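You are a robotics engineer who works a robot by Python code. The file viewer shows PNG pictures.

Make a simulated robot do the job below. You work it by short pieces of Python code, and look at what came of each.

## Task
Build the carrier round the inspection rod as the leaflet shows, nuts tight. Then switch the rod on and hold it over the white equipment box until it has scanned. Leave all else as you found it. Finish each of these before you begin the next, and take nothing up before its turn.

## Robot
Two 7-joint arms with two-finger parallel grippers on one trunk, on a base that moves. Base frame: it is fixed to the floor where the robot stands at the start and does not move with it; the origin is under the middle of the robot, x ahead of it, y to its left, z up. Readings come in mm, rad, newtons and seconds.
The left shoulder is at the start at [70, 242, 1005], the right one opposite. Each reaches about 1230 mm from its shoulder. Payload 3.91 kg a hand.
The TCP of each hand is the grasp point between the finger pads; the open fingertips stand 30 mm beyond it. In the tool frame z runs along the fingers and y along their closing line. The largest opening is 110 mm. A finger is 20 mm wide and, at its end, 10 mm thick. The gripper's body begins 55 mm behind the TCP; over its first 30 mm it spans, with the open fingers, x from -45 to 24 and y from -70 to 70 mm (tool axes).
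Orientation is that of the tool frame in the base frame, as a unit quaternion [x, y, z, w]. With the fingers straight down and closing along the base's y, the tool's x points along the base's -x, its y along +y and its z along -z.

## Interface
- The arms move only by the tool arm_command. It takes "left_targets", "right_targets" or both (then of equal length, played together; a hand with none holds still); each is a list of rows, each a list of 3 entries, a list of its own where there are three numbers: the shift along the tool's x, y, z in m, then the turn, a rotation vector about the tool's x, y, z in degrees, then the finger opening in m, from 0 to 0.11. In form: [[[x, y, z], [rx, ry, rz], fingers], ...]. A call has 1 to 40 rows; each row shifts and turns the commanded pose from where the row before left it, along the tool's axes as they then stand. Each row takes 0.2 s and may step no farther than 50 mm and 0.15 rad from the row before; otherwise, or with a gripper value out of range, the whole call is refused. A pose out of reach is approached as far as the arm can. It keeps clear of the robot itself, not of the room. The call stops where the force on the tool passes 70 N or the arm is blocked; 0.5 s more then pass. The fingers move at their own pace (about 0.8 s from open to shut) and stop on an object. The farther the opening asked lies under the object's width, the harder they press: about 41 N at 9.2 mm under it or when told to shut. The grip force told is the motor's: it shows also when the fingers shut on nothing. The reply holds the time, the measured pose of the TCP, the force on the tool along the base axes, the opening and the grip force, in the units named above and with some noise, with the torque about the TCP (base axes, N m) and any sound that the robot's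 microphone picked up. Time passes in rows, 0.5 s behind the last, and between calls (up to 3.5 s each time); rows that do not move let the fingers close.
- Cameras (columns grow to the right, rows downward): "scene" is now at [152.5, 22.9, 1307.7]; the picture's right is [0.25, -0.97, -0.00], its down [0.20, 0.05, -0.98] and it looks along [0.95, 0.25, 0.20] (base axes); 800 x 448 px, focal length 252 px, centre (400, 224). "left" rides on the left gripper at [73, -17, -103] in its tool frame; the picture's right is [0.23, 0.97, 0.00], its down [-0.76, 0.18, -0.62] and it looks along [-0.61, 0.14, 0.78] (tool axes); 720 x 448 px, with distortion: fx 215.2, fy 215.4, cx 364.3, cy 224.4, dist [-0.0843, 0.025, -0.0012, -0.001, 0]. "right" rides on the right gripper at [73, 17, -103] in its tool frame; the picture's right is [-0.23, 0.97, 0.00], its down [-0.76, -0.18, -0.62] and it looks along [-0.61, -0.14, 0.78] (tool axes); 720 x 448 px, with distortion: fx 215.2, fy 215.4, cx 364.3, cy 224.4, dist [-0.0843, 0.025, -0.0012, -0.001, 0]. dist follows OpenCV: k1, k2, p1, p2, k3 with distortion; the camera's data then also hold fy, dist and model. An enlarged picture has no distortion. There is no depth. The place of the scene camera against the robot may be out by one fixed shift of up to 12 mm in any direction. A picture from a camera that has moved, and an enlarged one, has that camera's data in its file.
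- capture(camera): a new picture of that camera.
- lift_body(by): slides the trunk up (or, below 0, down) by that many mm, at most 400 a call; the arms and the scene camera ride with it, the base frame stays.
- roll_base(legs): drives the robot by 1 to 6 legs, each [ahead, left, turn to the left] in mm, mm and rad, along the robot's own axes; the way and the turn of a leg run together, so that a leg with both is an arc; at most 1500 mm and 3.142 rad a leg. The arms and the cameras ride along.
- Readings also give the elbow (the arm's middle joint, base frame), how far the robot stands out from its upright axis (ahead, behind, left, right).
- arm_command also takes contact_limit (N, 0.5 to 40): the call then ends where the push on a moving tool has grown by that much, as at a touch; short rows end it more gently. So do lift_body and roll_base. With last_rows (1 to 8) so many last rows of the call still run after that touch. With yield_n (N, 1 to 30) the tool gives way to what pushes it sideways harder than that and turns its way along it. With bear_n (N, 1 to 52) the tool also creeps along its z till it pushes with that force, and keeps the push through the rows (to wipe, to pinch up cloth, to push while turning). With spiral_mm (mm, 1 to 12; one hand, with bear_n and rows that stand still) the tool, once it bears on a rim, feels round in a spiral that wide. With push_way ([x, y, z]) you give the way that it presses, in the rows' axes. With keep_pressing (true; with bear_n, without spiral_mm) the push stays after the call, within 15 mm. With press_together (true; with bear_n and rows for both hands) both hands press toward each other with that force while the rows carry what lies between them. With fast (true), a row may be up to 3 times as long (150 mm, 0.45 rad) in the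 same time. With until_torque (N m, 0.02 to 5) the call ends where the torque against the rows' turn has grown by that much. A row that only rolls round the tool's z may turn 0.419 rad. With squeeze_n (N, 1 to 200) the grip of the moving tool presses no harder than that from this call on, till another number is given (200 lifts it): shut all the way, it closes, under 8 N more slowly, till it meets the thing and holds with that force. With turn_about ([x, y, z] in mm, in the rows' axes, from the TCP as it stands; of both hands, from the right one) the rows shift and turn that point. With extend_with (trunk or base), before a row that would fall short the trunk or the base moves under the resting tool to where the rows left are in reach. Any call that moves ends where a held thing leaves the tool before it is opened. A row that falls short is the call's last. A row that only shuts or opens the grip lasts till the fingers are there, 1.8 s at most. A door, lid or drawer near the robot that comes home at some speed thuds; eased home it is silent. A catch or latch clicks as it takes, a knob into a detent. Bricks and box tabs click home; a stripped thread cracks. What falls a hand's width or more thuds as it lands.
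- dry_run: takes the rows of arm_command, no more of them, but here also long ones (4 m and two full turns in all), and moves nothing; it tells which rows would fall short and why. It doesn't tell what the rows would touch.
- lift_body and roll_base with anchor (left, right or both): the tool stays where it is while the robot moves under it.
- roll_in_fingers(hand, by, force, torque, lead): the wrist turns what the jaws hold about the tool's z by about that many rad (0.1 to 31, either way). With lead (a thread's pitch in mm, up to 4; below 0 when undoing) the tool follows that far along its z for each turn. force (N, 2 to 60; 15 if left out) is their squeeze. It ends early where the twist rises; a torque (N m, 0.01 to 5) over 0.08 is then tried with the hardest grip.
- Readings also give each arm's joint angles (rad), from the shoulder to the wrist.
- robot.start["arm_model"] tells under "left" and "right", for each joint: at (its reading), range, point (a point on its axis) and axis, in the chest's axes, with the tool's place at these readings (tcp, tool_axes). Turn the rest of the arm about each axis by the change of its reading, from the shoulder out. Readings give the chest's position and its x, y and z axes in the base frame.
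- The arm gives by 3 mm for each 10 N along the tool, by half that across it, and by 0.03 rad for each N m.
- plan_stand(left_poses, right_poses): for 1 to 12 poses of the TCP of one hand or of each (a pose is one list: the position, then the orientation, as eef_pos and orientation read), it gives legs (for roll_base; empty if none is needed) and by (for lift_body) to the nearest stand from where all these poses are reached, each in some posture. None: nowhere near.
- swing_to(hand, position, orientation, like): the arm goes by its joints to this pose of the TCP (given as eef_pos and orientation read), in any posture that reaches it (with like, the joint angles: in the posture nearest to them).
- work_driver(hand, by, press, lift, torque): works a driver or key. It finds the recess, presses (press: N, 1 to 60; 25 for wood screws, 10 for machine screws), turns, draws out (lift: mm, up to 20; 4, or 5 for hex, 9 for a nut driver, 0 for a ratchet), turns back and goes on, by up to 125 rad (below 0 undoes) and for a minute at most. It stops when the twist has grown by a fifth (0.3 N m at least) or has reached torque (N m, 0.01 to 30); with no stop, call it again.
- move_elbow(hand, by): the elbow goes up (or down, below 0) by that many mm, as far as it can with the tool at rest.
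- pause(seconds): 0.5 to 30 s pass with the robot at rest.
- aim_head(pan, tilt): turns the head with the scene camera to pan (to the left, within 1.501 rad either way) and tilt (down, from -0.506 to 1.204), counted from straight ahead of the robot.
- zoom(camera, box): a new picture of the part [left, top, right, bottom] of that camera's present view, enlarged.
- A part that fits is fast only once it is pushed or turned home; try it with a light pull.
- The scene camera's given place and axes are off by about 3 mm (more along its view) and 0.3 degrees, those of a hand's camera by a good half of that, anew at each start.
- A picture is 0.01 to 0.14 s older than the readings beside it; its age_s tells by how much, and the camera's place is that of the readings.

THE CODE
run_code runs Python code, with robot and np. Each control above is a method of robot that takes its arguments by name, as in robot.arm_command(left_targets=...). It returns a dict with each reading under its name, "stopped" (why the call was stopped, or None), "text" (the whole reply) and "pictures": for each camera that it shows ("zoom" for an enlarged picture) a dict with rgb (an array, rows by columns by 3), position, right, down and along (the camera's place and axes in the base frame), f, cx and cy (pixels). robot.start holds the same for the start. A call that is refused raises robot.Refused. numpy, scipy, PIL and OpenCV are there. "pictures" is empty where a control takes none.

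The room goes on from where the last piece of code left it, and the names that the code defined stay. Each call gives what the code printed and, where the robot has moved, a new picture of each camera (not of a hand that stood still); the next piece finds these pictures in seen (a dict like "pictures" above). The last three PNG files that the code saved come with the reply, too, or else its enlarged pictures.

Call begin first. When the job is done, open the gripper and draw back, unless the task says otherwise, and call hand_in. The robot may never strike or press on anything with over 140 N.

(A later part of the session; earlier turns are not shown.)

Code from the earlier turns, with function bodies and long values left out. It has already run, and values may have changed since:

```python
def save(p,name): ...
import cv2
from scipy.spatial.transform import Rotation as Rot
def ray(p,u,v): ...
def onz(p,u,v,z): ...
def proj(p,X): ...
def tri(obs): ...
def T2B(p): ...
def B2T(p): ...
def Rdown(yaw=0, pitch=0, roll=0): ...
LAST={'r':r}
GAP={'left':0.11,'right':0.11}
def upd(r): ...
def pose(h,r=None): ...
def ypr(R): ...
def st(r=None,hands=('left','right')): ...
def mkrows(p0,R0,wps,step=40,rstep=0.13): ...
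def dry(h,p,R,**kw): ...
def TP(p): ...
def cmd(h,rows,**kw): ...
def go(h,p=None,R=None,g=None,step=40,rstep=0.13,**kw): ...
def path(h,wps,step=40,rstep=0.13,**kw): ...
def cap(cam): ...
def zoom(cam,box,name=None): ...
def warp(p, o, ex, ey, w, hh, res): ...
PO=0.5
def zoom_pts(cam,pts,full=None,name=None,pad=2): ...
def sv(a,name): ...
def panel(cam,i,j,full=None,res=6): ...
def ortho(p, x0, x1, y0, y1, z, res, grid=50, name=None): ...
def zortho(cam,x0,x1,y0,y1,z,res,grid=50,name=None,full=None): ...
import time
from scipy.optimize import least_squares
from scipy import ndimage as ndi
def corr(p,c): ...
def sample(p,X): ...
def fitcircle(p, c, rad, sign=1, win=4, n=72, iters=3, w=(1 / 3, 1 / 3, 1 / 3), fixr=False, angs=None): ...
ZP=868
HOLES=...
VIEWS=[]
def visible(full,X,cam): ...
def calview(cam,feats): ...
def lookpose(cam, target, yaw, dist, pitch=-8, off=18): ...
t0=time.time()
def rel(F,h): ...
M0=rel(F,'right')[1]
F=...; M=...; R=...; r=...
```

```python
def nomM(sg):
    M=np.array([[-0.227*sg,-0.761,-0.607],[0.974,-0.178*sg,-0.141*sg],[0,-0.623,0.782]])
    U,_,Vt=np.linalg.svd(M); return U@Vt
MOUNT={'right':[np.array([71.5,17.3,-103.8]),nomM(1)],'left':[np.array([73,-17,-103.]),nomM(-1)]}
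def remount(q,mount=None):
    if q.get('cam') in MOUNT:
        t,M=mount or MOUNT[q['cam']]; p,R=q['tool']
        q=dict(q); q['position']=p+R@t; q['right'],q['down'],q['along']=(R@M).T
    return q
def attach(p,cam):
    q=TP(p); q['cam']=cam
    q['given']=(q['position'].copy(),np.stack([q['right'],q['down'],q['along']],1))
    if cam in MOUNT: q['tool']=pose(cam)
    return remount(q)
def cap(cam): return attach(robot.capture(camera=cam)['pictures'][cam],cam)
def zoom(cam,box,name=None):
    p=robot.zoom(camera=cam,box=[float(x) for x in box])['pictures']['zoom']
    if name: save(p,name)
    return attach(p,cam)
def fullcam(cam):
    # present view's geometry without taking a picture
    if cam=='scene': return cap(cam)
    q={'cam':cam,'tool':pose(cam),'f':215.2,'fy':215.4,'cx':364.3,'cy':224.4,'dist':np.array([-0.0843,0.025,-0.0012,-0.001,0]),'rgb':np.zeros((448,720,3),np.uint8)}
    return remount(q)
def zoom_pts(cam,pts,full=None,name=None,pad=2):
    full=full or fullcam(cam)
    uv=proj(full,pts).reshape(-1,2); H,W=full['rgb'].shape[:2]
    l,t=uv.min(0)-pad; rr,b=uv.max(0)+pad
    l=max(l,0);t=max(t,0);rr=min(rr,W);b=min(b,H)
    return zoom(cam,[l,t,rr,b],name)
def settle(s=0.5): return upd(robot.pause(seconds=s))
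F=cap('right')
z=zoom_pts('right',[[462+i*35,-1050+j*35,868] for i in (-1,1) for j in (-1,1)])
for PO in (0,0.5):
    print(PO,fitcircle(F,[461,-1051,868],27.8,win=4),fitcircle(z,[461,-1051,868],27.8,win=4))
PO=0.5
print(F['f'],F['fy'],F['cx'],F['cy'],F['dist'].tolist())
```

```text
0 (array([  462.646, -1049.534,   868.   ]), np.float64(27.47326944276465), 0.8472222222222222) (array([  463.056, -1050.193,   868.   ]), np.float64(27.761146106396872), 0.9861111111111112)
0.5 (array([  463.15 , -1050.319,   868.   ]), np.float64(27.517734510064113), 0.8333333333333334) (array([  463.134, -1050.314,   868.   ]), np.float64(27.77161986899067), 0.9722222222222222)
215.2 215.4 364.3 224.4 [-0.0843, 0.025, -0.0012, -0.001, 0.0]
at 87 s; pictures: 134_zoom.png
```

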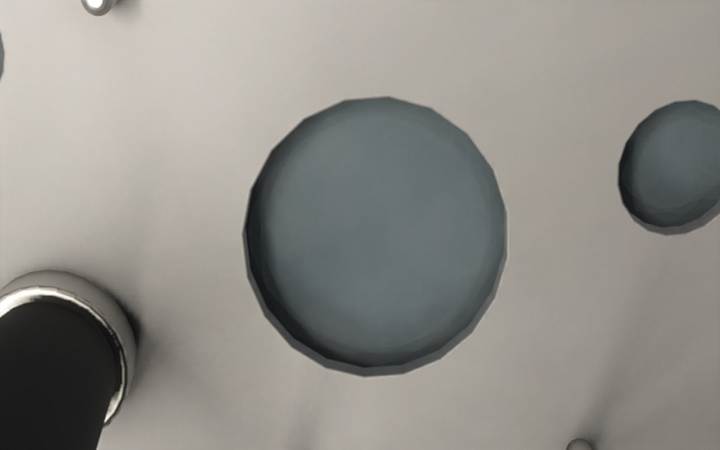

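```python
def fitblob(p,c,rad,fn,win=4,n=72,iters=3,fs=0.6):
    # fn(S)-> scalar that rises outward; plain symmetric fit
    c=np.array(c,float); r0=rad
    for it in range(iters):
        a=np.linspace(0,2*np.pi,n,endpoint=False)
        rr=np.arange(max(0.2,r0-win),r0+win,0.05)
        X=c+np.stack([np.cos(a)[:,None]*rr,np.sin(a)[:,None]*rr,0*a[:,None]*rr],-1)
        G=ndi.gaussian_filter1d(fn(sample(p,X)),6,axis=1,order=1)
        k=G.argmax(1); pts=X[np.arange(n),k,:2]
        f=lambda x: np.linalg.norm(pts-x[:2],axis=1)-x[2]-x[3]*np.cos(2*a)-x[4]*np.sin(2*a)
        s=least_squares(f,[c[0],c[1],r0,0,0],loss='cauchy',f_scale=fs)
        c[:2]=s.x[:2]; r0=s.x[2]; win=max(2.0,win*0.6)
    return c,r0,float(np.median(np.abs(f(s.x))))
chroma=lambda S:(S[...,0]-S[...,2])/(S[...,0]+S[...,2]+20)
bright=lambda S:S.mean(-1)
OBS=[]
def holeview():
    settle()
    z=zoom_pts('right',[[x,y,868] for x in (375,548) for y in (-980,-1080)])
    for k,(c,rad) in HOLES.items():
        c=np.array(c,float)+[0,-1,-2]
        if not visible(fullcam('right'),c,'right'): continue
        cc,rr,q=fitblob(z,c,rad,chroma)
        print(k,cc[:2].round(2),round(rr,2),round(q,2),end='; ')
        OBS.append((k,z,proj(z,cc),q))
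    print()
holeview()
for yaw,dist,pitch,off in [(-180,300,0,28),(-135,330,-10,15),(-45,300,0,30),(0,300,0,28),(0,340,15,25),(-20,330,-15,12)]:
    p,R=lookpose('right',[465,-1025,868],yaw,dist,pitch,off)
    assert p[2]>1035,p
    go('right',p,R); holeview()
st()
```

```text
big [  463.12 -1050.83] 27.49 0.1; a [ 535.1  -994.91] 9.93 0.06; b [  526.79 -1049.59] 11.73 0.11; c [ 390.48 -996.55] 9.69 0.07; 
big [  461.35 -1050.87] 27.25 0.12; a [ 533.3  -995.56] 9.8 0.06; b [  525.   -1049.95] 11.98 0.06; c [ 389.   -997.09] 9.07 0.14; 
big [  462.74 -1051.68] 27.28 0.1; a [ 535.09 -996.16] 10.03 0.05; b [  526.6  -1050.98] 11.94 0.1; c [ 390.8  -997.45] 9.14 0.11; 
big [  464.39 -1048.71] 27.19 0.09; a [ 536.35 -993.1 ] 9.65 0.06; b [  527.92 -1047.85] 11.53 0.1; c [ 391.32 -994.77] 9.95 0.08; 
big [  463.02 -1048.58] 27.15 0.12; a [ 534.98 -993.05] 9.36 0.14; b [  526.49 -1047.89] 11.42 0.17; c [ 389.81 -994.48] 10.05 0.06; 
big [  461.78 -1047.68] 26.3 0.19; a [ 533.85 -992.44] 8.57 0.15; b [  525.46 -1047.04] 10.64 0.14; c [ 389.23 -994.29] 9.79 0.06; 
big [  463.74 -1047.95] 26.98 0.12; a [ 535.04 -992.49] 9.42 0.11; b [  526.74 -1046.92] 11.35 0.11; c [ 391.05 -994.35] 9.94 0.06; 
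t 103.2 stopped: None baseT [-407.2 -749.9] 0.005 trunk [-701.0, 239.0]
  left [ 183.1 -474.5 1129.8] ypr [ 0.4  0.1 -0.2] F [ 0.6  0.5 -0.5] T [-0.   -0.01  0.04] gap 110.2 g 0.2 q [ 2.01  1.09 -1.91  2.26 -1.4   1.48 -2.01]
  right [ 452.1 -999.7 1072.2] ypr [-19.5 -15.1  -0.1] F [ 0.1  0.4 -0.2] T [-0.01 -0.02 -0.01] gap 110.0 g 0.1 q [ 1.82  0.7  -1.94  1.47 -1.13  1.51 -2.11]
at 103 s; pictures: scene, right, 148_zoom.png, 151_zoom.png, 154_zoom.png
```

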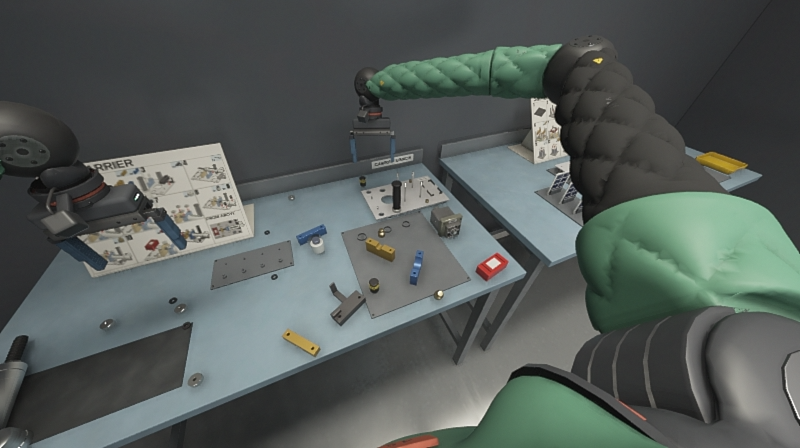

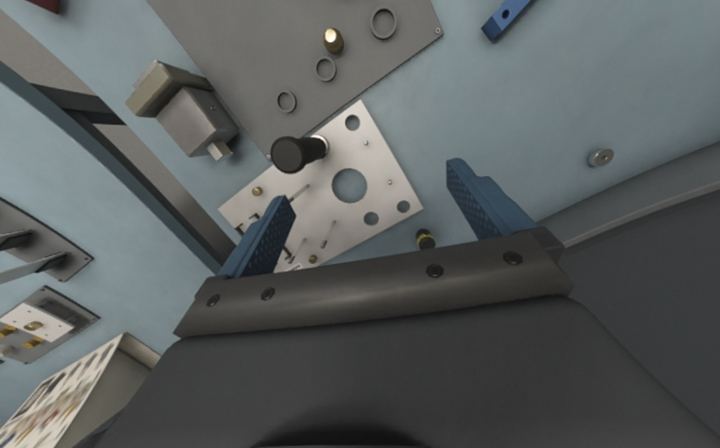

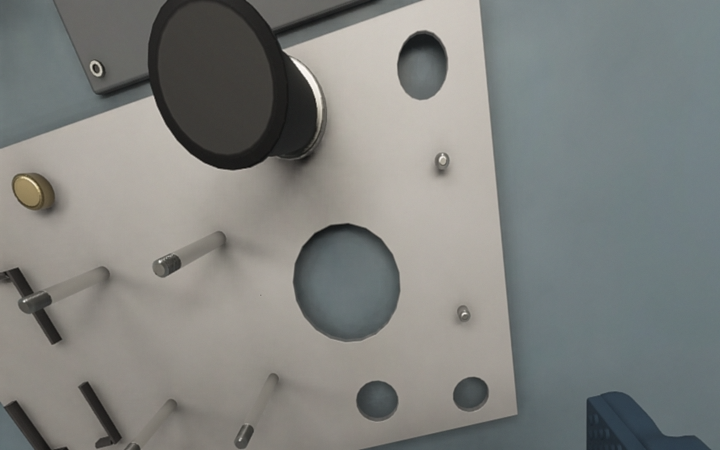

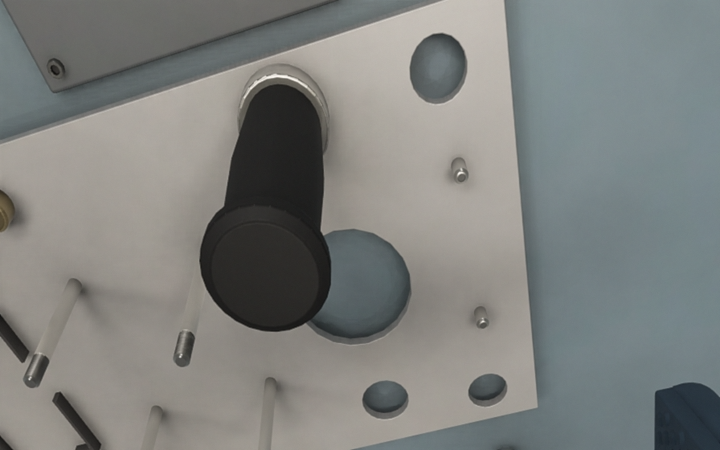

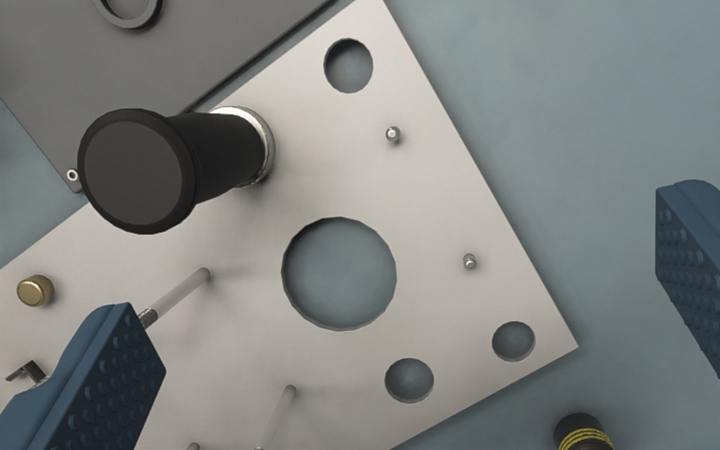

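```python
go('left',[100,-250,1130],Rdown(0,0))
W=np.array([255,-618,856.])
def washview(name=None):
    global W
    settle()
    z=zoom_pts('right',[W+[i*20,j*20,0] for i in (-1,1) for j in (-1,1)],name=name)
    cc,rr,q=fitblob(z,W,8.5,bright,win=7,iters=4)
    print(cc.round(2),round(rr,2),round(q,2),pose('right')[0].round(1)); OBS.append(('w',z,proj(z,cc),q)); W=cc
go('right',[260,-640,1080],Rdown(0,0)); washview('p0.png')
for yaw,dist,pitch,off in [(0,175,0,25),(-60,175,0,25),(-120,175,0,25),(-180,175,0,25),(-180,190,0,8),(-90,190,0,8),(0,190,0,8)]:
    p,R=lookpose('right',W,yaw,dist,pitch,off)
    p[2]=max(p[2],912)
    go('right',p,R); washview('p1.png')
st()
```

```text
[ 260.   -620.35  856.  ] 9.28 0.04 [ 263.3 -637.7 1078.5]
[ 259.79 -621.58  856.  ] 9.36 0.07 [ 292.  -630.9  924.8]
[ 261.39 -623.33  856.  ] 9.43 0.05 [ 271.  -654.   924.6]
[ 260.81 -623.95  856.  ] 9.35 0.08 [ 238.2 -647.1  920.6]
[ 260.72 -622.73  856.  ] 9.92 0.1 [ 227.4 -615.7  924.2]
[ 258.46 -623.86  856.  ] 9.9 0.12 [ 281.5 -627.9  915.8]
[ 261.45 -619.68  856.  ] 8.54 0.19 [ 262.9 -600.9  917.5]
[ 260.09 -621.18  856.  ] 10.03 0.15 [ 240.8 -616.2  916.3]
t 128.9 stopped: None baseT [-407.2 -749.9] 0.005 trunk [-701.0, 239.0]
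  left [  98.  -250.8 1131.9] ypr [-0.1 -0.1  0.2] F [-0.1  0.1 -0.4] T [ 0.01 -0.   -0.02] gap 110.2 g 0.0 q [ 2.02  1.59 -1.85  2.29 -1.48  1.7  -2.44]
  right [ 240.8 -616.2  916.3] ypr [-0.1 -0.4 -0.1] F [0.3 0.1 0.5] T [-0.05 -0.   -0.01] gap 110.0 g 0.0 q [ 1.7   0.23 -1.99  1.83 -1.54  1.16 -1.57]
at 129 s; pictures: scene, right, left, p0.png, p1.png
```

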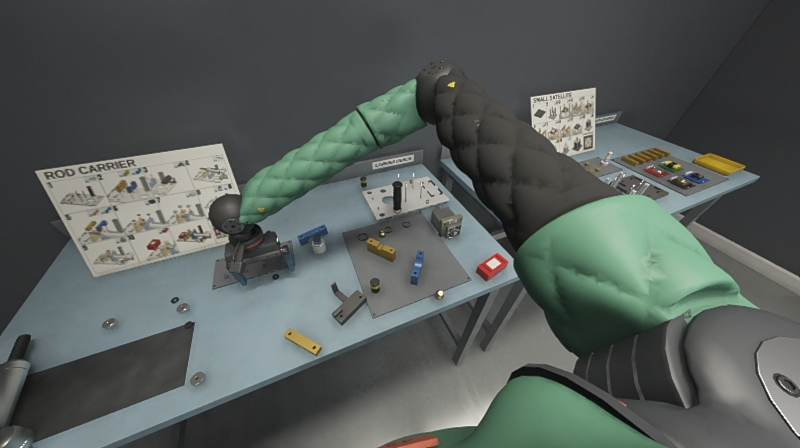

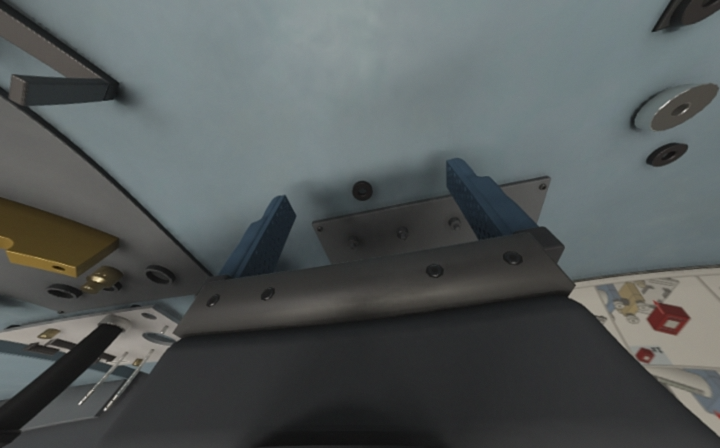

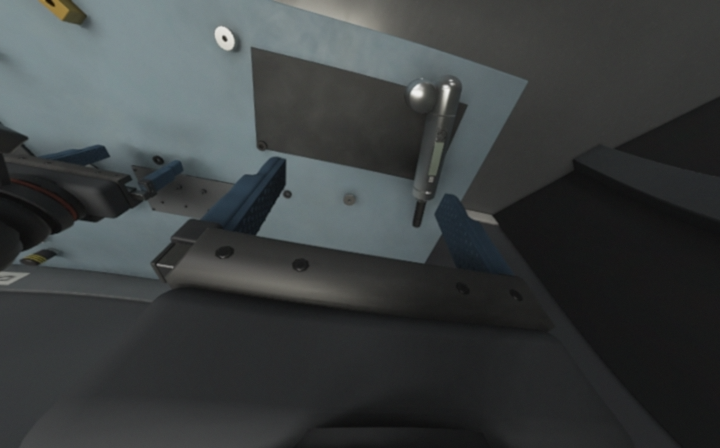

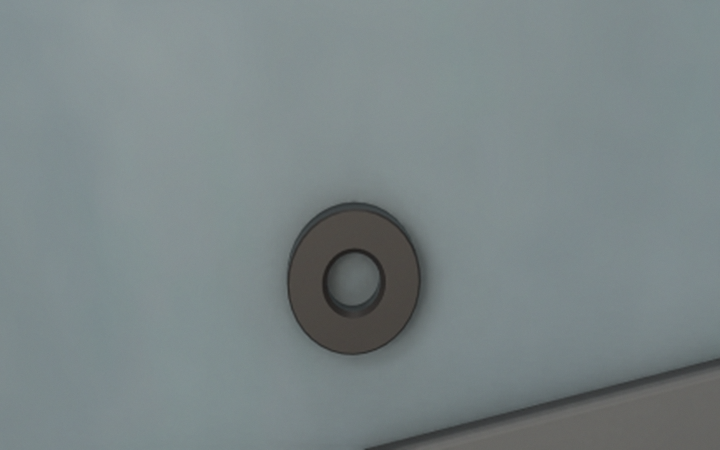

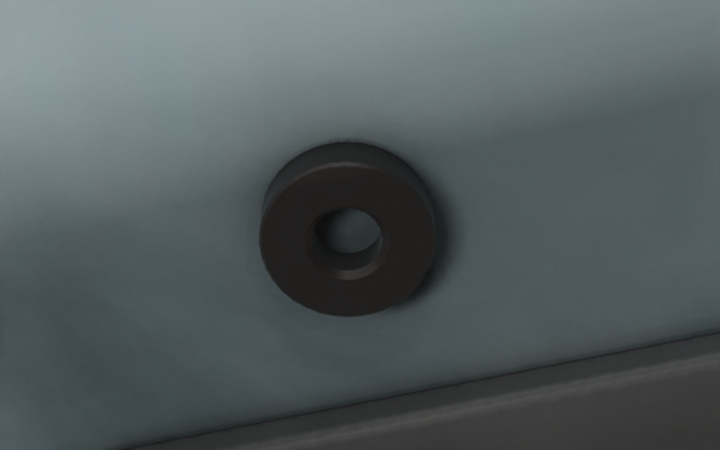

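```python
def bundle(obs,cam,verbose=True,prior=3.0):
    keys=sorted(set(o[0] for o in obs)); t0,M0=MOUNT[cam]
    X0=np.array([tri([(remount(o[1]),*o[2]) for o in obs if o[0]==k])[0] for k in keys])
    def f(x):
        m=(t0+x[:3],M0@Rot.from_rotvec(x[3:6]/300).as_matrix()); X=x[6:].reshape(-1,3); res=[]
        for k,z,uv,q in obs:
            o,d=ray(remount(z,m),*uv); v=X[keys.index(k)]-o; res.append(v-d*(v@d))
        return np.r_[np.concatenate(res),x[:6]*0.3/prior/3]
    s=least_squares(f,np.r_[np.zeros(6),X0.ravel()],loss='soft_l1',f_scale=0.5)
    x=s.x; m=(t0+x[:3],M0@Rot.from_rotvec(x[3:6]/300).as_matrix())
    res=f(x)[:-6].reshape(-1,3)
    print('mount',m[0],np.degrees(x[3:6]/300),'rms',np.sqrt((res**2).sum(1).mean()))
    for k,X in zip(keys,x[6:].reshape(-1,3)): print(k,X)
    if verbose:
        for o,r_ in zip(obs,res): print(o[0],ypr(o[1]['tool'][1]).round(0),r_.round(2))
    return m
m=bundle(OBS,'right')
```

```text
mount [  73.704   17.691 -102.279] [-0.307 -0.352  0.098] rms 0.6967018240815168
a [ 534.604 -994.345  863.402]
b [  525.92  -1049.184   863.548]
big [  461.996 -1049.706   863.848]
c [ 389.184 -995.232  863.279]
w [ 260.061 -622.349  851.629]
big [-90.  -0.   0.] [ 0.39  0.41 -0.13]
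a [-90.  -0.   0.] [0.5  0.06 0.09]
b [-90.  -0.   0.] [0.42 0.06 0.05]
c [-90.  -0.   0.] [ 0.36  0.12 -0.11]
big [180.  -0.   0.] [-0.04 -0.15  0.01]
a [180.  -0.   0.] [0.11 0.06 0.01]
b [180.  -0.   0.] [ 0.05 -0.22  0.01]
c [180.  -0.   0.] [-0.07 -0.14  0.01]
big [-135.  -10.   -0.] [ 0.14  0.16 -0.06]
a [-135.  -10.   -0.] [-0.17  0.05  0.  ]
b [-135.  -10.   -0.] [-0.1   0.23 -0.04]
c [-135.  -10.   -0.] [-0.07 -0.15  0.03]
big [-45.   0.  -0.] [-0.77 -0.52  0.05]
a [-45.   0.  -0.] [-0.61 -0.6  -0.18]
b [-45.   0.  -0.] [-0.65 -0.5  -0.08]
c [-45.   0.  -0.] [-0.48 -0.55  0.1 ]
big [-0. -0.  0.] [-0.1   0.32 -0.06]
a [-0. -0.  0.] [-0.18  0.3  -0.05]
b [-0. -0.  0.] [-0.07  0.54 -0.09]
c [-0. -0.  0.] [ 0.26  0.13 -0.01]
big [-0. 15.  0.] [ 0.3  -0.27  0.19]
a [-0. 15.  0.] [-0.05  0.08 -0.04]
b [-0. 15.  0.] [0.01 0.05 0.  ]
c [-0. 15.  0.] [0.01 0.16 0.01]
big [-19. -15.  -0.] [-0.15 -0.   -0.02]
a [-19. -15.  -0.] [ 0.39 -0.12  0.15]
b [-19. -15.  -0.] [ 0.21 -0.14  0.11]
c [-19. -15.  -0.] [-0.05  0.29 -0.02]
w [-0.  0.  0.] [ 0.17 -0.45  0.04]
w [-0.  0. -0.] [1.   0.06 0.23]
w [-60.   0.  -0.] [-0.18  0.71 -0.18]
w [-120.    0.   -0.] [-0.4   0.53 -0.03]
w [180.  -0.  -0.] [-1.42 -0.51  0.28]
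w [180.  -0.   1.] [ 1.47  0.29 -0.81]
w [-90.  -0.   0.] [ 0.01 -1.86  1.02]
w [-0. -0. -0.] [-0.2   0.18 -0.14]
at 129 s; pictures: none, as the robot has not moved
```

```python
def bundle_given(obs):
    keys=sorted(set(o[0] for o in obs))
    def G(z,c):
        q=dict(z); q['position']=z['given'][0]; q['right'],q['down'],q['along']=z['given'][1].T; return corr(q,c)
    X0=np.array([tri([(o[1],*o[2]) for o in obs if o[0]==k])[0] for k in keys])
    def f(x):
        c=np.r_[x[:3],x[3:6]/300]; X=x[6:].reshape(-1,3); res=[]
        for k,z,uv,q in obs:
            o,d=ray(G(z,c),*uv); v=X[keys.index(k)]-o; res.append(v-d*(v@d))
        return np.r_[np.concatenate(res),x[:6]*0.03]
    s=least_squares(f,np.r_[np.zeros(6),X0.ravel()],loss='soft_l1',f_scale=0.5)
    res=f(s.x)[:-6].reshape(-1,3); print(s.x,np.sqrt((res**2).sum(1).mean()))
    for o,r_ in zip(obs,res):
        if o[0] in('w','big'): print(o[0],ypr(o[1]['tool'][1]).round(0),r_.round(2))
bundle_given(OBS)
tiles=[]
for k,z,uv,q in OBS:
    if k=='w':
        im=z['rgb'].copy(); cv2.drawMarker(im,(int(uv[0]),int(uv[1])),(255,0,0),0,20,1)
        u2=proj(remount(z,m),[260.061,-622.349,851.629]); cv2.drawMarker(im,(int(u2[0]),int(u2[1])),(0,255,0),0,20,1)
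        tiles.append(cv2.getRectSubPix(im,(300,300),(float(uv[0]),float(uv[1]))))
sv(np.vstack([np.hstack(tiles[:4]),np.hstack(tiles[4:])]),'p0.png')
```

```text
[   -1.273    -0.545    -0.968     0.059     0.526    -0.75    534.513  -993.976   860.63    526.05  -1049.706   860.639   461.204 -1050.749
   860.742   386.818  -995.862   859.819   258.888  -622.461   852.907] 0.6971324180892248
big [-90.  -0.   0.] [-0.36  0.11 -0.02]
big [180.  -0.   0.] [ 0.02 -0.05 -0.  ]
big [-135.  -10.   -0.] [ 0.54 -0.3  -0.07]
big [-45.   0.  -0.] [-0.48  0.47 -0.14]
big [-0. -0.  0.] [ 0.17  0.59 -0.04]
big [-0. 15.  0.] [ 0.22 -0.72  0.21]
big [-19. -15.  -0.] [-0.13 -0.13  0.01]
w [-0.  0.  0.] [0.47 0.58 0.1 ]
w [-0.  0. -0.] [0.76 0.84 0.13]
w [-60.   0.  -0.] [ 0.1  -0.05  0.02]
w [-120.    0.   -0.] [ 0.08  0.5  -0.1 ]
w [180.  -0.  -0.] [-1.61  0.04  0.36]
w [180.  -0.   1.] [ 0.95 -0.31 -0.59]
w [-90.  -0.   0.] [-1.4  -0.72  0.54]
w [-0. -0. -0.] [-0.78 -1.04 -0.29]
at 129 s; pictures: p0.png
```

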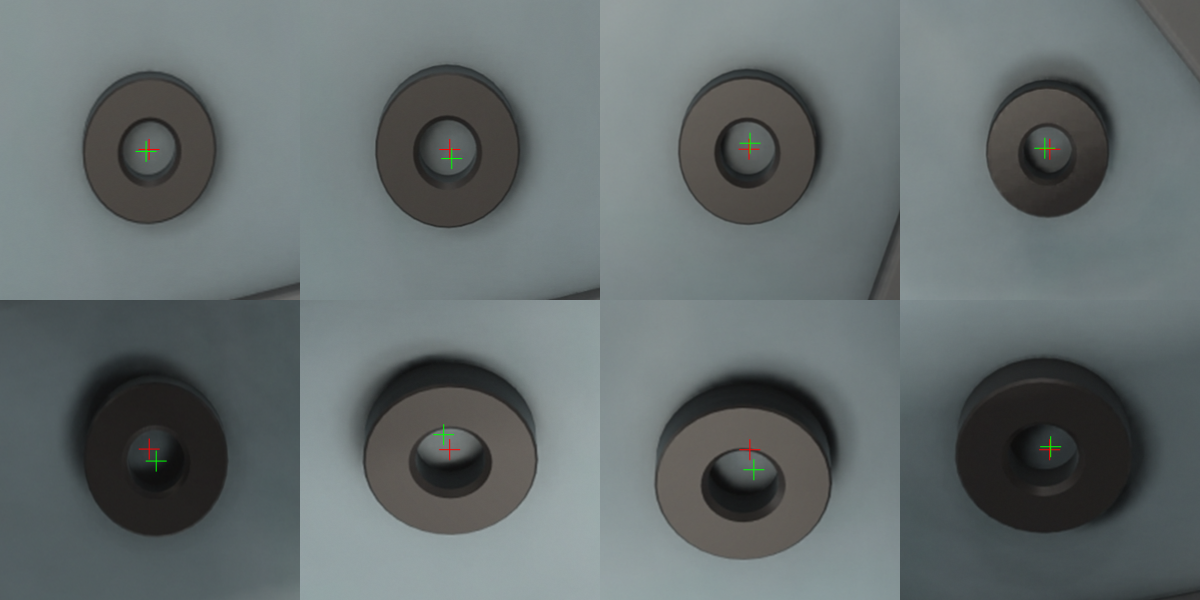

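```python
offs=[(-.5,2),(-2,2.5),(-2.5,3),(-2.5,4),(7,10.5),(.5,12),(-7,35),(-5,9)]
O2=[o for o in OBS if o[0]!='w']+[(o[0],o[1],o[2]+np.array(d)+0.5,0) for o,d in zip([o for o in OBS if o[0]=='w'],offs)]
m=bundle(O2,'right',verbose=False)
for o in O2:
    if o[0] in ('w','big'):
        X=tri([(remount(b[1],m),*b[2]) for b in O2 if b[0]==o[0]])[0]
        oo,d=ray(remount(o[1],m),*o[2]); v=X-oo; print(o[0],ypr(o[1]['tool'][1]).round(0),(v-d*(v@d)).round(2), (o[1]['given'][0]-oo).round(2))
bundle_given(O2)
```

```text
mount [  72.826   17.38  -102.724] [-0.12  -0.312  0.044] rms 0.5216439621748623
a [ 534.654 -994.223  863.018]
b [  526.013 -1049.156   863.153]
big [  462.018 -1049.73    863.62 ]
c [ 389.08  -995.289  863.017]
w [ 259.438 -622.602  855.519]
big [-90.  -0.   0.] [ 0.46  0.43 -0.13] [-0.42 -1.46  0.33]
big [180.  -0.   0.] [ 0.02 -0.19  0.  ] [-1.38 -0.48  0.51]
big [-135.  -10.   -0.] [ 0.13  0.17 -0.06] [-1.96 -0.33  1.55]
big [-45.   0.  -0.] [-0.7  -0.47  0.05] [-0.35 -2.56  1.82]
big [-0. -0.  0.] [-0.1   0.38 -0.06] [-0.7  -1.18  1.66]
big [-0. 15.  0.] [ 0.32 -0.26  0.21] [-1.47 -1.1   1.81]
big [-19. -15.  -0.] [-0.13 -0.07 -0.  ] [-0.82 -1.5   3.58]
w [-0.  0.  0.] [ 0.23 -0.63  0.05] [ 0.17 -1.85  3.33]
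w [-0.  0. -0.] [0.65 0.03 0.15] [-0.15 -0.41  1.89]
w [-60.   0.  -0.] [-0.46  0.49 -0.14] [-0.82 -0.27  1.  ]
w [-120.    0.   -0.] [-0.65  0.15  0.09] [-1.6  -0.85  3.27]
w [180.  -0.  -0.] [-1.   -0.02  0.23] [-1.72 -0.54  1.47]
w [180.  -0.   1.] [ 0.81  0.17 -0.45] [-1.41  0.26  0.45]
w [-90.  -0.   0.] [ 0.52 -0.4   0.16] [ 0.32 -1.81  2.21]
w [-0. -0. -0.] [-0.1   0.21 -0.09] [-0.38  1.24  1.97]
[   -1.358     0.948    -0.541     1.455     0.637    -0.875   534.543  -993.926   860.35    526.078 -1049.725   860.349   461.184 -1050.755
   860.742   386.737  -995.898   859.673   258.519  -622.879   857.811] 0.5923493271909512
big [-90.  -0.   0.] [-0.33  0.17 -0.03]
big [180.  -0.   0.] [ 0.07 -0.09 -0.01]
big [-135.  -10.   -0.] [ 0.48 -0.34 -0.05]
big [-45.   0.  -0.] [-0.49  0.55 -0.15]
big [-0. -0.  0.] [ 0.08  0.67 -0.06]
big [-0. 15.  0.] [ 0.27 -0.7   0.23]
big [-19. -15.  -0.] [-0.12 -0.18  0.03]
w [-0.  0.  0.] [0.85 0.24 0.17]
w [-0.  0. -0.] [0.54 0.66 0.09]
w [-60.   0.  -0.] [ 0.01 -0.39  0.09]
w [-120.    0.   -0.] [ 0.08 -0.03 -0.01]
w [180.  -0.  -0.] [-0.95  0.33  0.23]
w [180.  -0.   1.] [ 0.19 -0.59 -0.18]
w [-90.  -0.   0.] [-0.68  0.38 -0.13]
w [-0. -0. -0.] [-0.31 -1.19 -0.01]
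at 129 s; pictures: none, as the robot has not moved
```

```python
MOUNT['right']=list(m)
go('right',[260,-700,1080],Rdown(0,0))
PV=[]
for yaw,pitch,off,dist in [(0,5,18,270),(-90,0,18,270),(-180,0,18,270)]:
    p,R=lookpose('right',[465,-1140,910],yaw,dist,pitch,off); p[2]=max(p[2],1045)
    go('right',p,R); settle()
    z=zoom_pts('right',[[x,y,zz] for x in (385,545) for y in (-1100,-1185) for zz in (866,950)],name=f'p{len(PV)}.png')
    z2=zoom_pts('right',[[x,y,zz] for x in (380,545) for y in (-975,-1075) for zz in (866,880)])
    z3=zoom_pts('right',[[x,y,zz] for x in (405,525) for y in (-1200,-1275) for zz in (866,880)])
    PV.append((z,z2,z3)); st(hands=['right'])
```

```text
t 134.0 stopped: None baseT [-407.2 -749.9] 0.005 trunk [-701.0, 239.0]
  right [  429.2 -1137.7  1058.7] ypr [ 0.3  4.9 -0.2] F [-0.1  0.1  0.3] T [-0.03 -0.04  0.  ] gap 110.0 g 0.0 q [ 1.89  0.95 -2.01  1.67 -1.46  1.3  -2.47]
t 137.6 stopped: None baseT [-407.2 -749.9] 0.005 trunk [-701.0, 239.0]
  right [  471.1 -1118.1  1059.7] ypr [-90.    0.    0.1] F [0.1 0.4 0.2] T [ 0.    0.01 -0.01] gap 110.0 g 0.0 q [ 1.91  0.83 -2.08  1.51 -1.33  1.33 -0.97]
t 141.0 stopped: None baseT [-407.2 -749.9] 0.005 trunk [-701.0, 239.0]
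  right [  484.8 -1144.3  1059.7] ypr [179.8   0.1  -0.5] F [-0.5  0.6 -1. ] T [ 0.01 -0.    0.01] gap 110.0 g 0.1 q [ 1.96  0.8  -2.18  1.46 -1.25  1.28  0.53]
at 141 s; pictures: scene, right, p0.png, p1.png, p2.png
```

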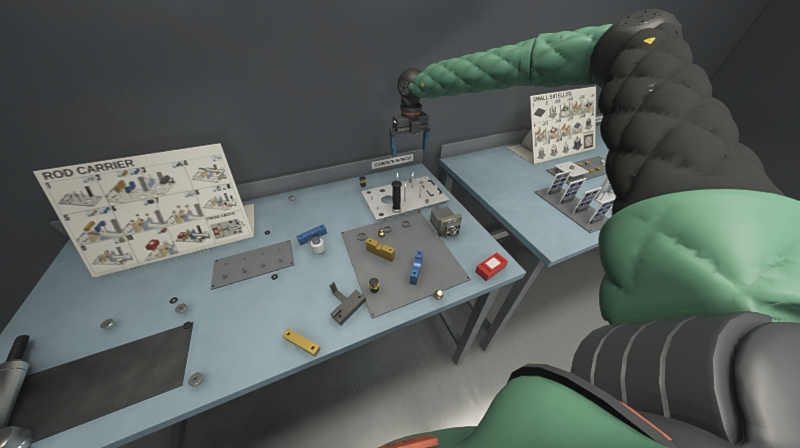

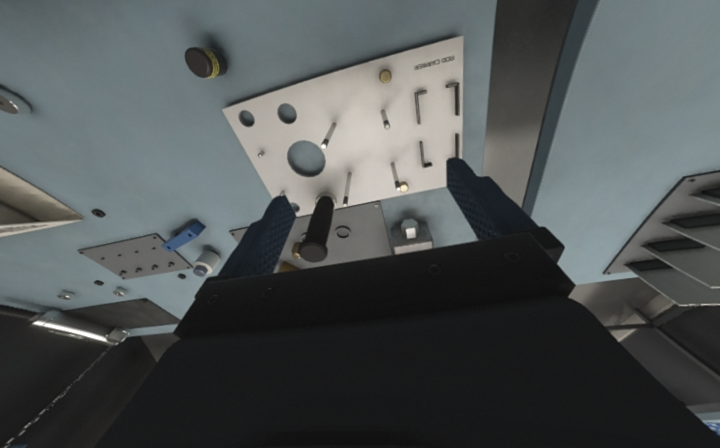

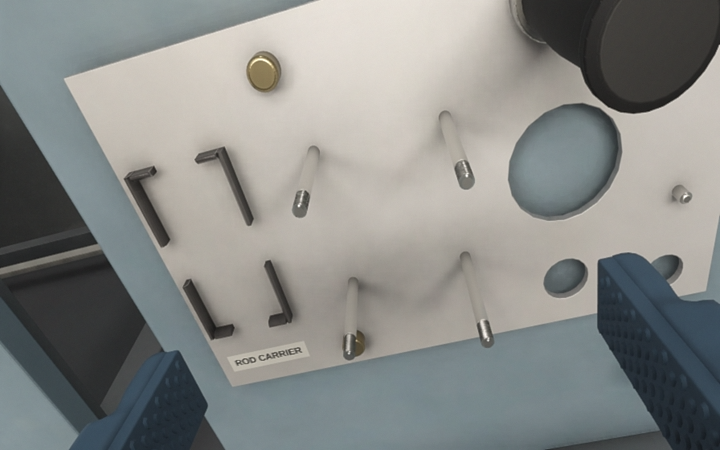

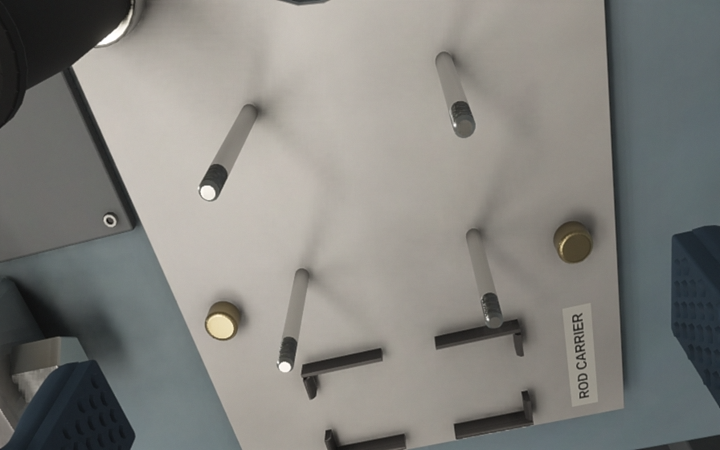

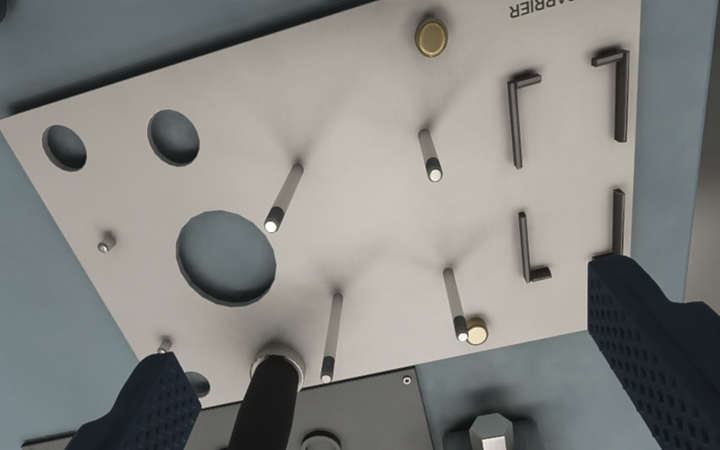

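```python
A,B,C=[v[0] for v in PV]
FE={}
for k,ob in {'yn':[(A,299,212),(B,285,367),(C,462,337)],'yf':[(A,348,355),(B,494,322),(C,435,176)],'bn':[(A,466,183),(B,208,193),(C,327,379)],'bf':[(A,487,342),(B,464,129),(C,271,227)],
  'pn':[(A,262,73),(B,220,325),(C,476,334)],'pf':[(B,575,247),(C,431,38)],'pinf':[(A,685,197),(C,103,248)]}.items():
    X,e=tri(ob); FE[k]=X; print(k,X.round(2),e)
def tiles(views,pts,half=9,px=160,name='p0.png',extra=None):
    # for each point a row of tiles, rectified on the level plane through it (top=+x,left=+y)
    rows=[]
    for v in views:
        row=[]
        for X in pts:
            X=np.array(X,float); res=px/(2*half)
            im=warp(v,X+[half,half,0],[0,-1,0],[-1,0,0],2*half+1e-6,2*half+1e-6,res)[:px,:px].copy()
            cv2.drawMarker(im,(px//2,px//2),(255,0,0),0,9,1)
            if extra: cv2.circle(im,(px//2,px//2),int(round(extra*res)),(0,255,0),1,cv2.LINE_AA)
            im[-1]=255; im[:,-1]=255
            row.append(im)
        rows.append(np.hstack(row))
    sv(np.vstack(rows),name)
tiles([A,B,C],[FE[k] for k in ('yn','yf','bn','bf','pn','pf','pinf')],extra=None)
```

```text
yn [  426.44 -1169.7    939.41] [0.05, 0.19, 0.23]
yf [  497.87 -1169.54   938.57] [0.25, 0.14, 0.35]
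bn [  425.86 -1105.28   951.07] [0.22, 0.3, 0.13]
bf [  497.46 -1104.76   950.34] [0.18, 0.17, 0.31]
pn [  388.45 -1179.94   875.05] [0.31, 0.52, 0.36]
pf [  536.01 -1178.67   876.89] [0.22, 0.22]
pinf [ 486.84 -993.39  876.71] [0.41, 0.41]
at 141 s; pictures: p0.png
```

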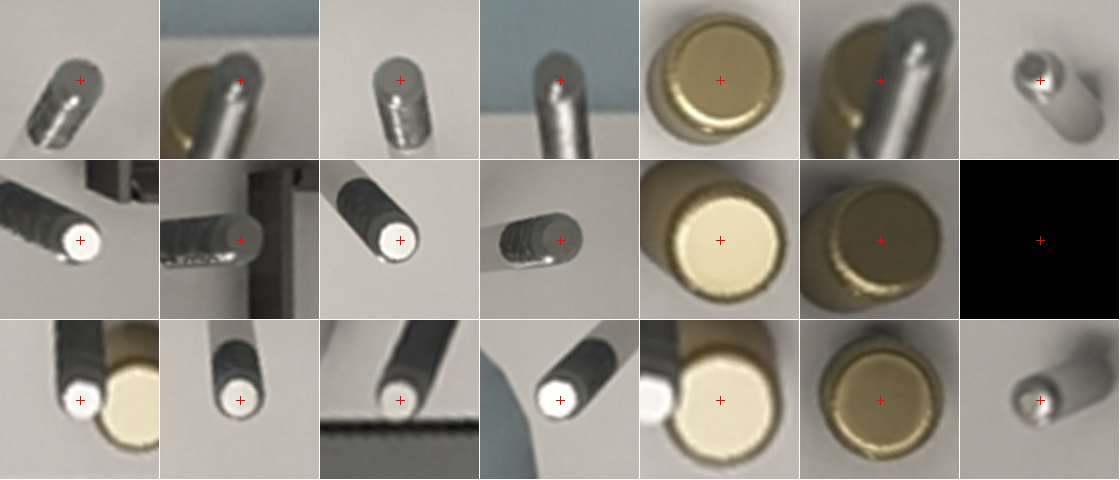

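```python
SV=[]
for yaw,pitch,off,dist in [(-130,0,20,270),(-50,0,20,270),(0,0,14,270)]:
    p,R=lookpose('right',[175,-960,880],yaw,dist,pitch,off); p[2]=max(p[2],1030)
    go('right',p,R); settle()
    z=zoom_pts('right',[[x,y,zz] for x in (85,275) for y in (-880,-1040) for zz in (853,897)],name=f'p{len(SV)}.png')
    SV.append(z); st(hands=['right'])
```

```text
t 144.0 stopped: None baseT [-407.2 -749.9] 0.005 trunk [-701.0, 239.0]
  right [ 183.4 -953.6 1033.4] ypr [-129.9   -0.     0. ] F [ 0.  -0.6  0. ] T [-0.03  0.03  0.  ] gap 110.0 g 0.0 q [ 2.04  0.89 -2.18  2.26 -1.49  1.2   0.4 ]
t 147.1 stopped: None baseT [-407.2 -749.9] 0.005 trunk [-701.0, 239.0]
  right [ 170.4 -949.8 1030.8] ypr [-49.8   0.4  -0.2] F [0.8 0.3 0.2] T [ 0.05 -0.01 -0.02] gap 110.0 g 0.0 q [ 2.02  0.89 -2.16  2.29 -1.52  1.22 -0.96]
t 149.6 stopped: None baseT [-407.2 -749.9] 0.005 trunk [-701.0, 239.0]
  right [ 137.  -951.7 1030.3] ypr [ 0. -0.  0.] F [0.7 0.4 0.2] T [-0.02  0.   -0.03] gap 110.0 g 0.0 q [ 2.01  0.93 -2.15  2.36 -1.54  1.23 -1.79]
at 150 s; pictures: scene, right, p0.png, p1.png, p2.png
```

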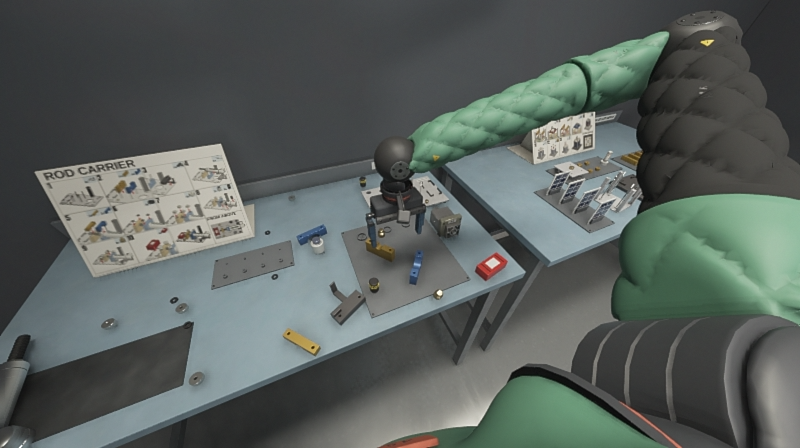

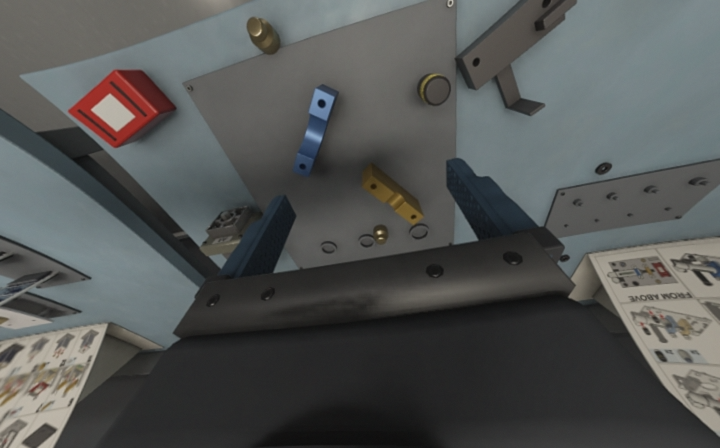

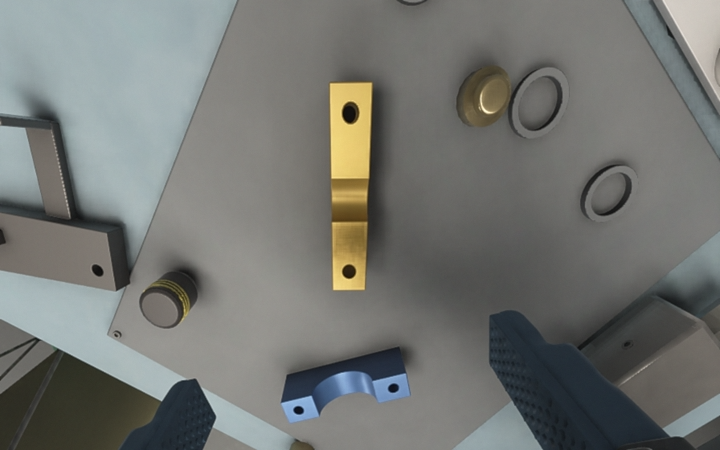

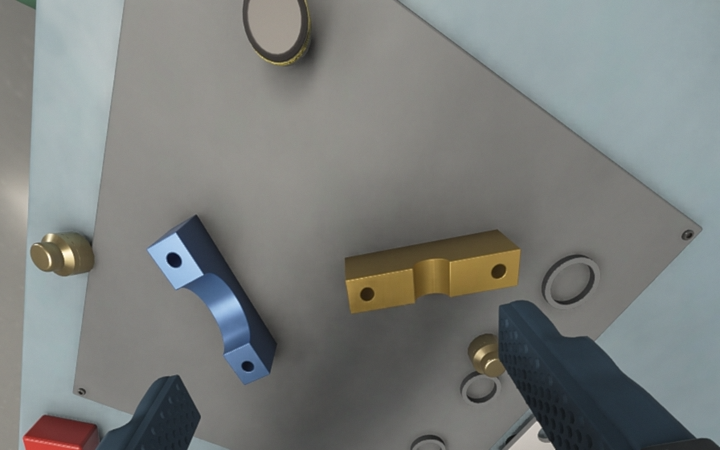

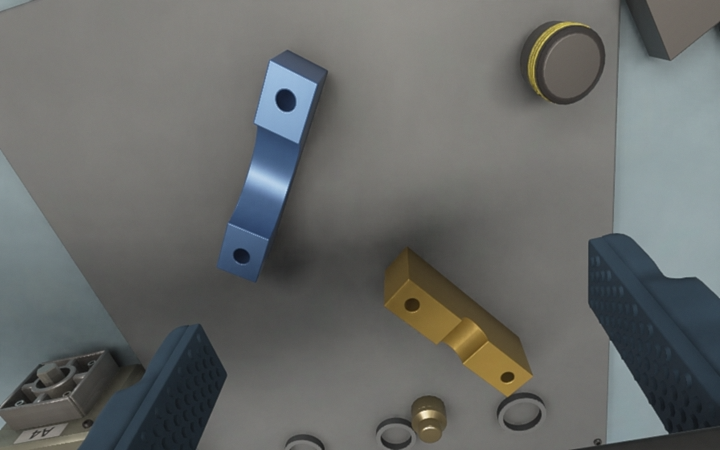

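```python
A,B,C=SV
def refine_holes(views,X,rad,win=2.0,sign=1):
    for it in range(2):
        ob=[]
        for v in views:
            c,rr,q=fitcircle(v,X,rad,sign=sign,win=win); ob.append((v,*proj(v,c)))
        X,e=tri(ob)
    return X,e,round(rr,2)
for k,ob in {'y1':[(A,350.5,113),(B,498.5,272),(C,507,377)],'y2':[(A,349,272),(B,367,294),(C,412,305)],'b1':[(A,299,410),(B,174,260),(C,286,100)],'b2':[(A,393,388),(B,247,366),(C,241,256)]}.items():
    X,e=tri(ob); X,e,rr=refine_holes(SV,X,3.7); FE[k]=X; print(k,X.round(2),e,rr)
for a,b in (('y1','y2'),('b1','b2')):
    d=FE[a]-FE[b]; print(np.linalg.norm(d),np.degrees(np.arctan2(d[1],d[0])),(FE[a]+FE[b])/2)
print([onz(A,*uv,FE['y1'][2]).round(1) for uv in [(330,82.5),(372,82.5),(365.5,290),(333,290)]])
print(tri([(B,345,258),(C,408,248)]),tri([(B,498,229.5),(C,516,335)]))
print('mat',tri([(B,703,229),(C,608,449)]))
print('brass',tri([(A,492,96),(B,493,367),(C,430,434)]))
print('plug',tri([(A,161,307),(B,273,16),(C,570,65)]))
```

```text
y1 [ 249.02 -910.44  899.4 ] [0.11, 0.36, 0.47] 3.82
y2 [ 191.59 -953.8   899.33] [0.16, 0.4, 0.52] 3.9
b1 [  90.01 -984.41  899.53] [0.32, 0.59, 0.69] 4.09
b2 [  147.08 -1028.33   899.46] [0.28, 0.48, 0.61] 3.91
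71.95793641587392 37.05489529138777 [ 220.303 -932.123  899.362]
72.0094823645182 142.41729776804317 [  118.543 -1006.373   899.494]
[array([ 251.9, -896.4,  899.4]), array([ 263.3, -911.7,  899.4]), array([ 189.1, -968.4,  899.4]), array([ 177.3, -952.6,  899.4])]
(array([ 177.128, -951.854,  861.017]), [0.4, 0.4]) (array([ 255.554, -896.745,  849.356]), [0.49, 0.49])
mat (array([ 350.101, -843.279,  872.323]), [0.28, 0.28])
brass (array([ 295.651, -962.84 ,  884.574]), [0.67, 0.93, 0.28])
plug (array([ 103.531, -872.959,  898.089]), [0.39, 0.61, 0.26])
at 150 s; pictures: none, as the robot has not moved
```

```python
vs=[]
for o in OBS:
    if o[0]=='big': vs.append(remount(o[1]))
X,e=tri([(vs[4],218,77),(vs[5],266,274),(vs[6],129,171)]); print(X,e)
for v in vs[4:]: print(fitcircle(v,X-[0,0,3],18,win=4))
FE['handle']=X
go('right',[220,-932,1000],Rdown(37,0)); settle(); st()
S=cap('scene')
p,R=pose('right')
z=zoom_pts('scene',[p+[i,j,k] for i in (-90,90) for j in (-90,90) for k in (-40,200)],S,'p0.png')
```

```text
[  387.808 -1054.456   985.503] [0.13, 0.03, 0.14]
(array([  388.692, -1055.197,   982.503]), np.float64(18.011449836441404), 0.8472222222222222)
(array([  388.736, -1054.853,   982.503]), np.float64(17.938203562893868), 0.7777777777777778)
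(array([  389.441, -1054.122,   982.503]), np.float64(17.846332925035288), 0.8055555555555556)
t 151.9 stopped: None baseT [-407.2 -749.9] 0.005 trunk [-701.0, 239.0]
  left [  99.2 -250.8 1131.5] ypr [-0.1 -0.1  0.2] F [0.2 0.3 0. ] T [-0.02 -0.03  0.  ] gap 110.2 g 0.1 q [ 2.01  1.59 -1.85  2.28 -1.48  1.7  -2.45]
  right [ 219.5 -933.   998.6] ypr [36.8  0.   0.3] F [-0.4  0.6  0.1] T [ 0.02  0.04 -0.01] gap 110.0 g 0.1 q [ 1.93  0.83 -2.13  2.16 -1.53  1.19 -2.52]
at 152 s; pictures: scene, right, p0.png
```

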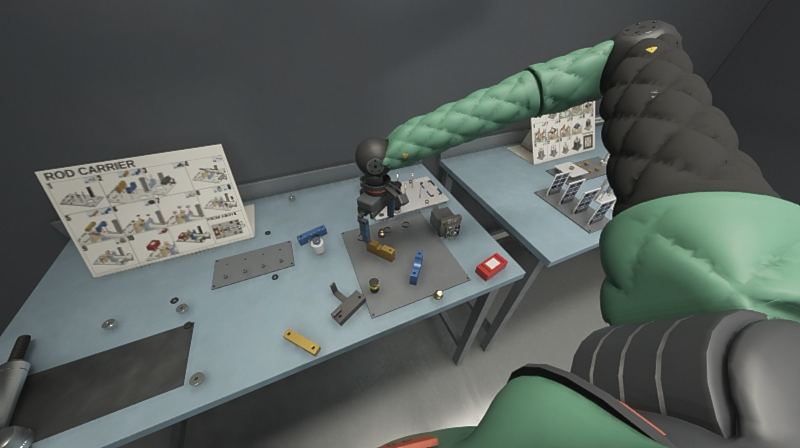

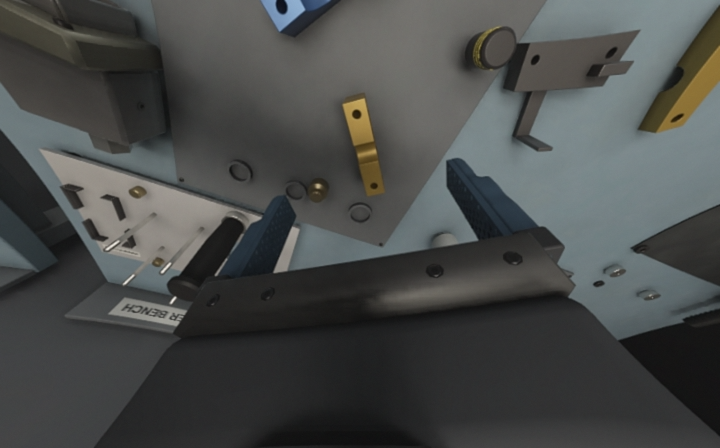

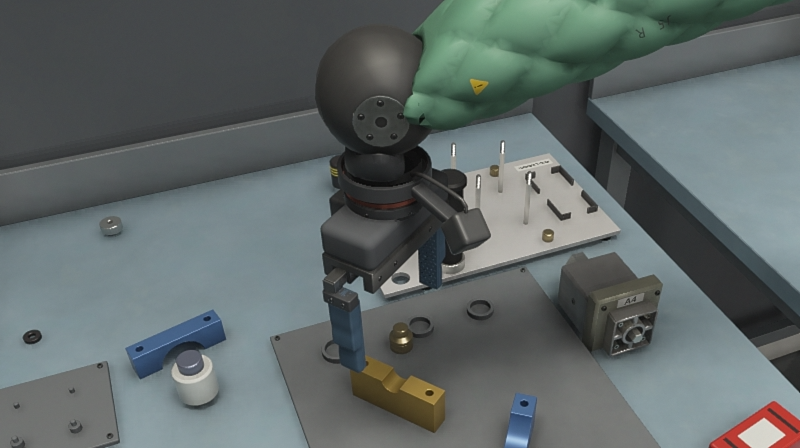

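```python
def err(h,p,R):
    p0,R0=pose(h); return np.array(p)-p0,np.degrees(Rot.from_matrix(R@R0.T).as_rotvec())
def fine(h,p,R,tol=0.35,atol=0.25,n=4,verbose=False,g=None,**kw):
    for i in range(n):
        e,a=err(h,p,R)
        if verbose: print('   err',e.round(2),a.round(2))
        if np.abs(e).max()<tol and np.abs(a).max()<atol and (g is None or g==GAP[h]): break
        r=go(h,p,R,g=g,**kw)
        if r['stopped']: break
    e,a=err(h,p,R); print('fine',h,'err',e.round(2),a.round(2),'n',i)
    return LAST['r']
def grip(h,g,n=1,**kw):
    return cmd(h,[[[0,0,0],[0,0,0],g]]*n,**kw)
YC=(FE['y1']+FE['y2'])/2; Ry=Rdown(37.05)
fine('right',[YC[0],YC[1],945],Ry,g=0.044,verbose=True)
z=zoom_pts('right',[YC+Ry@[i,j,0] for i in (-55,55) for j in (-30,30)],name='p0.png')
for k in ('y1','y2'): print(fitcircle(z,FE[k],3.8,win=2.5),FE[k])
st(hands=['right'])
```

```text
err [  0.83   0.86 -53.6 ] [-0.22 -0.14  0.21]
   err [-1.61 -0.71  0.  ] [ 0.2  -0.12  0.21]
   err [-0.03 -0.23 -0.7 ] [-0.41 -0.02 -0.3 ]
   err [ 0.04 -0.44  0.6 ] [0.43 0.28 0.21]
fine right err [ 1.4  -0.13 -0.5 ] [-0.12 -0.2  -0.3 ] n 3
(array([ 247.668, -909.3  ,  899.396]), np.float64(3.920584393392287), 1.0) [ 249.016 -910.443  899.396]
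(array([ 190.18 , -952.908,  899.327]), np.float64(4.078266099988891), 1.0) [ 191.59  -953.803  899.327]
t 155.1 stopped: None baseT [-407.2 -749.9] 0.005 trunk [-701.0, 239.0]
  right [ 218.9 -932.   945.5] ypr [37.3 -0.1  0.2] F [-0.3  0.2 -0.3] T [-0.02  0.   -0.03] gap 44.5 g 0.0 q [ 1.86  0.81 -2.17  2.15 -1.61  1.14 -2.5 ]
at 155 s; pictures: scene, right, p0.png
```

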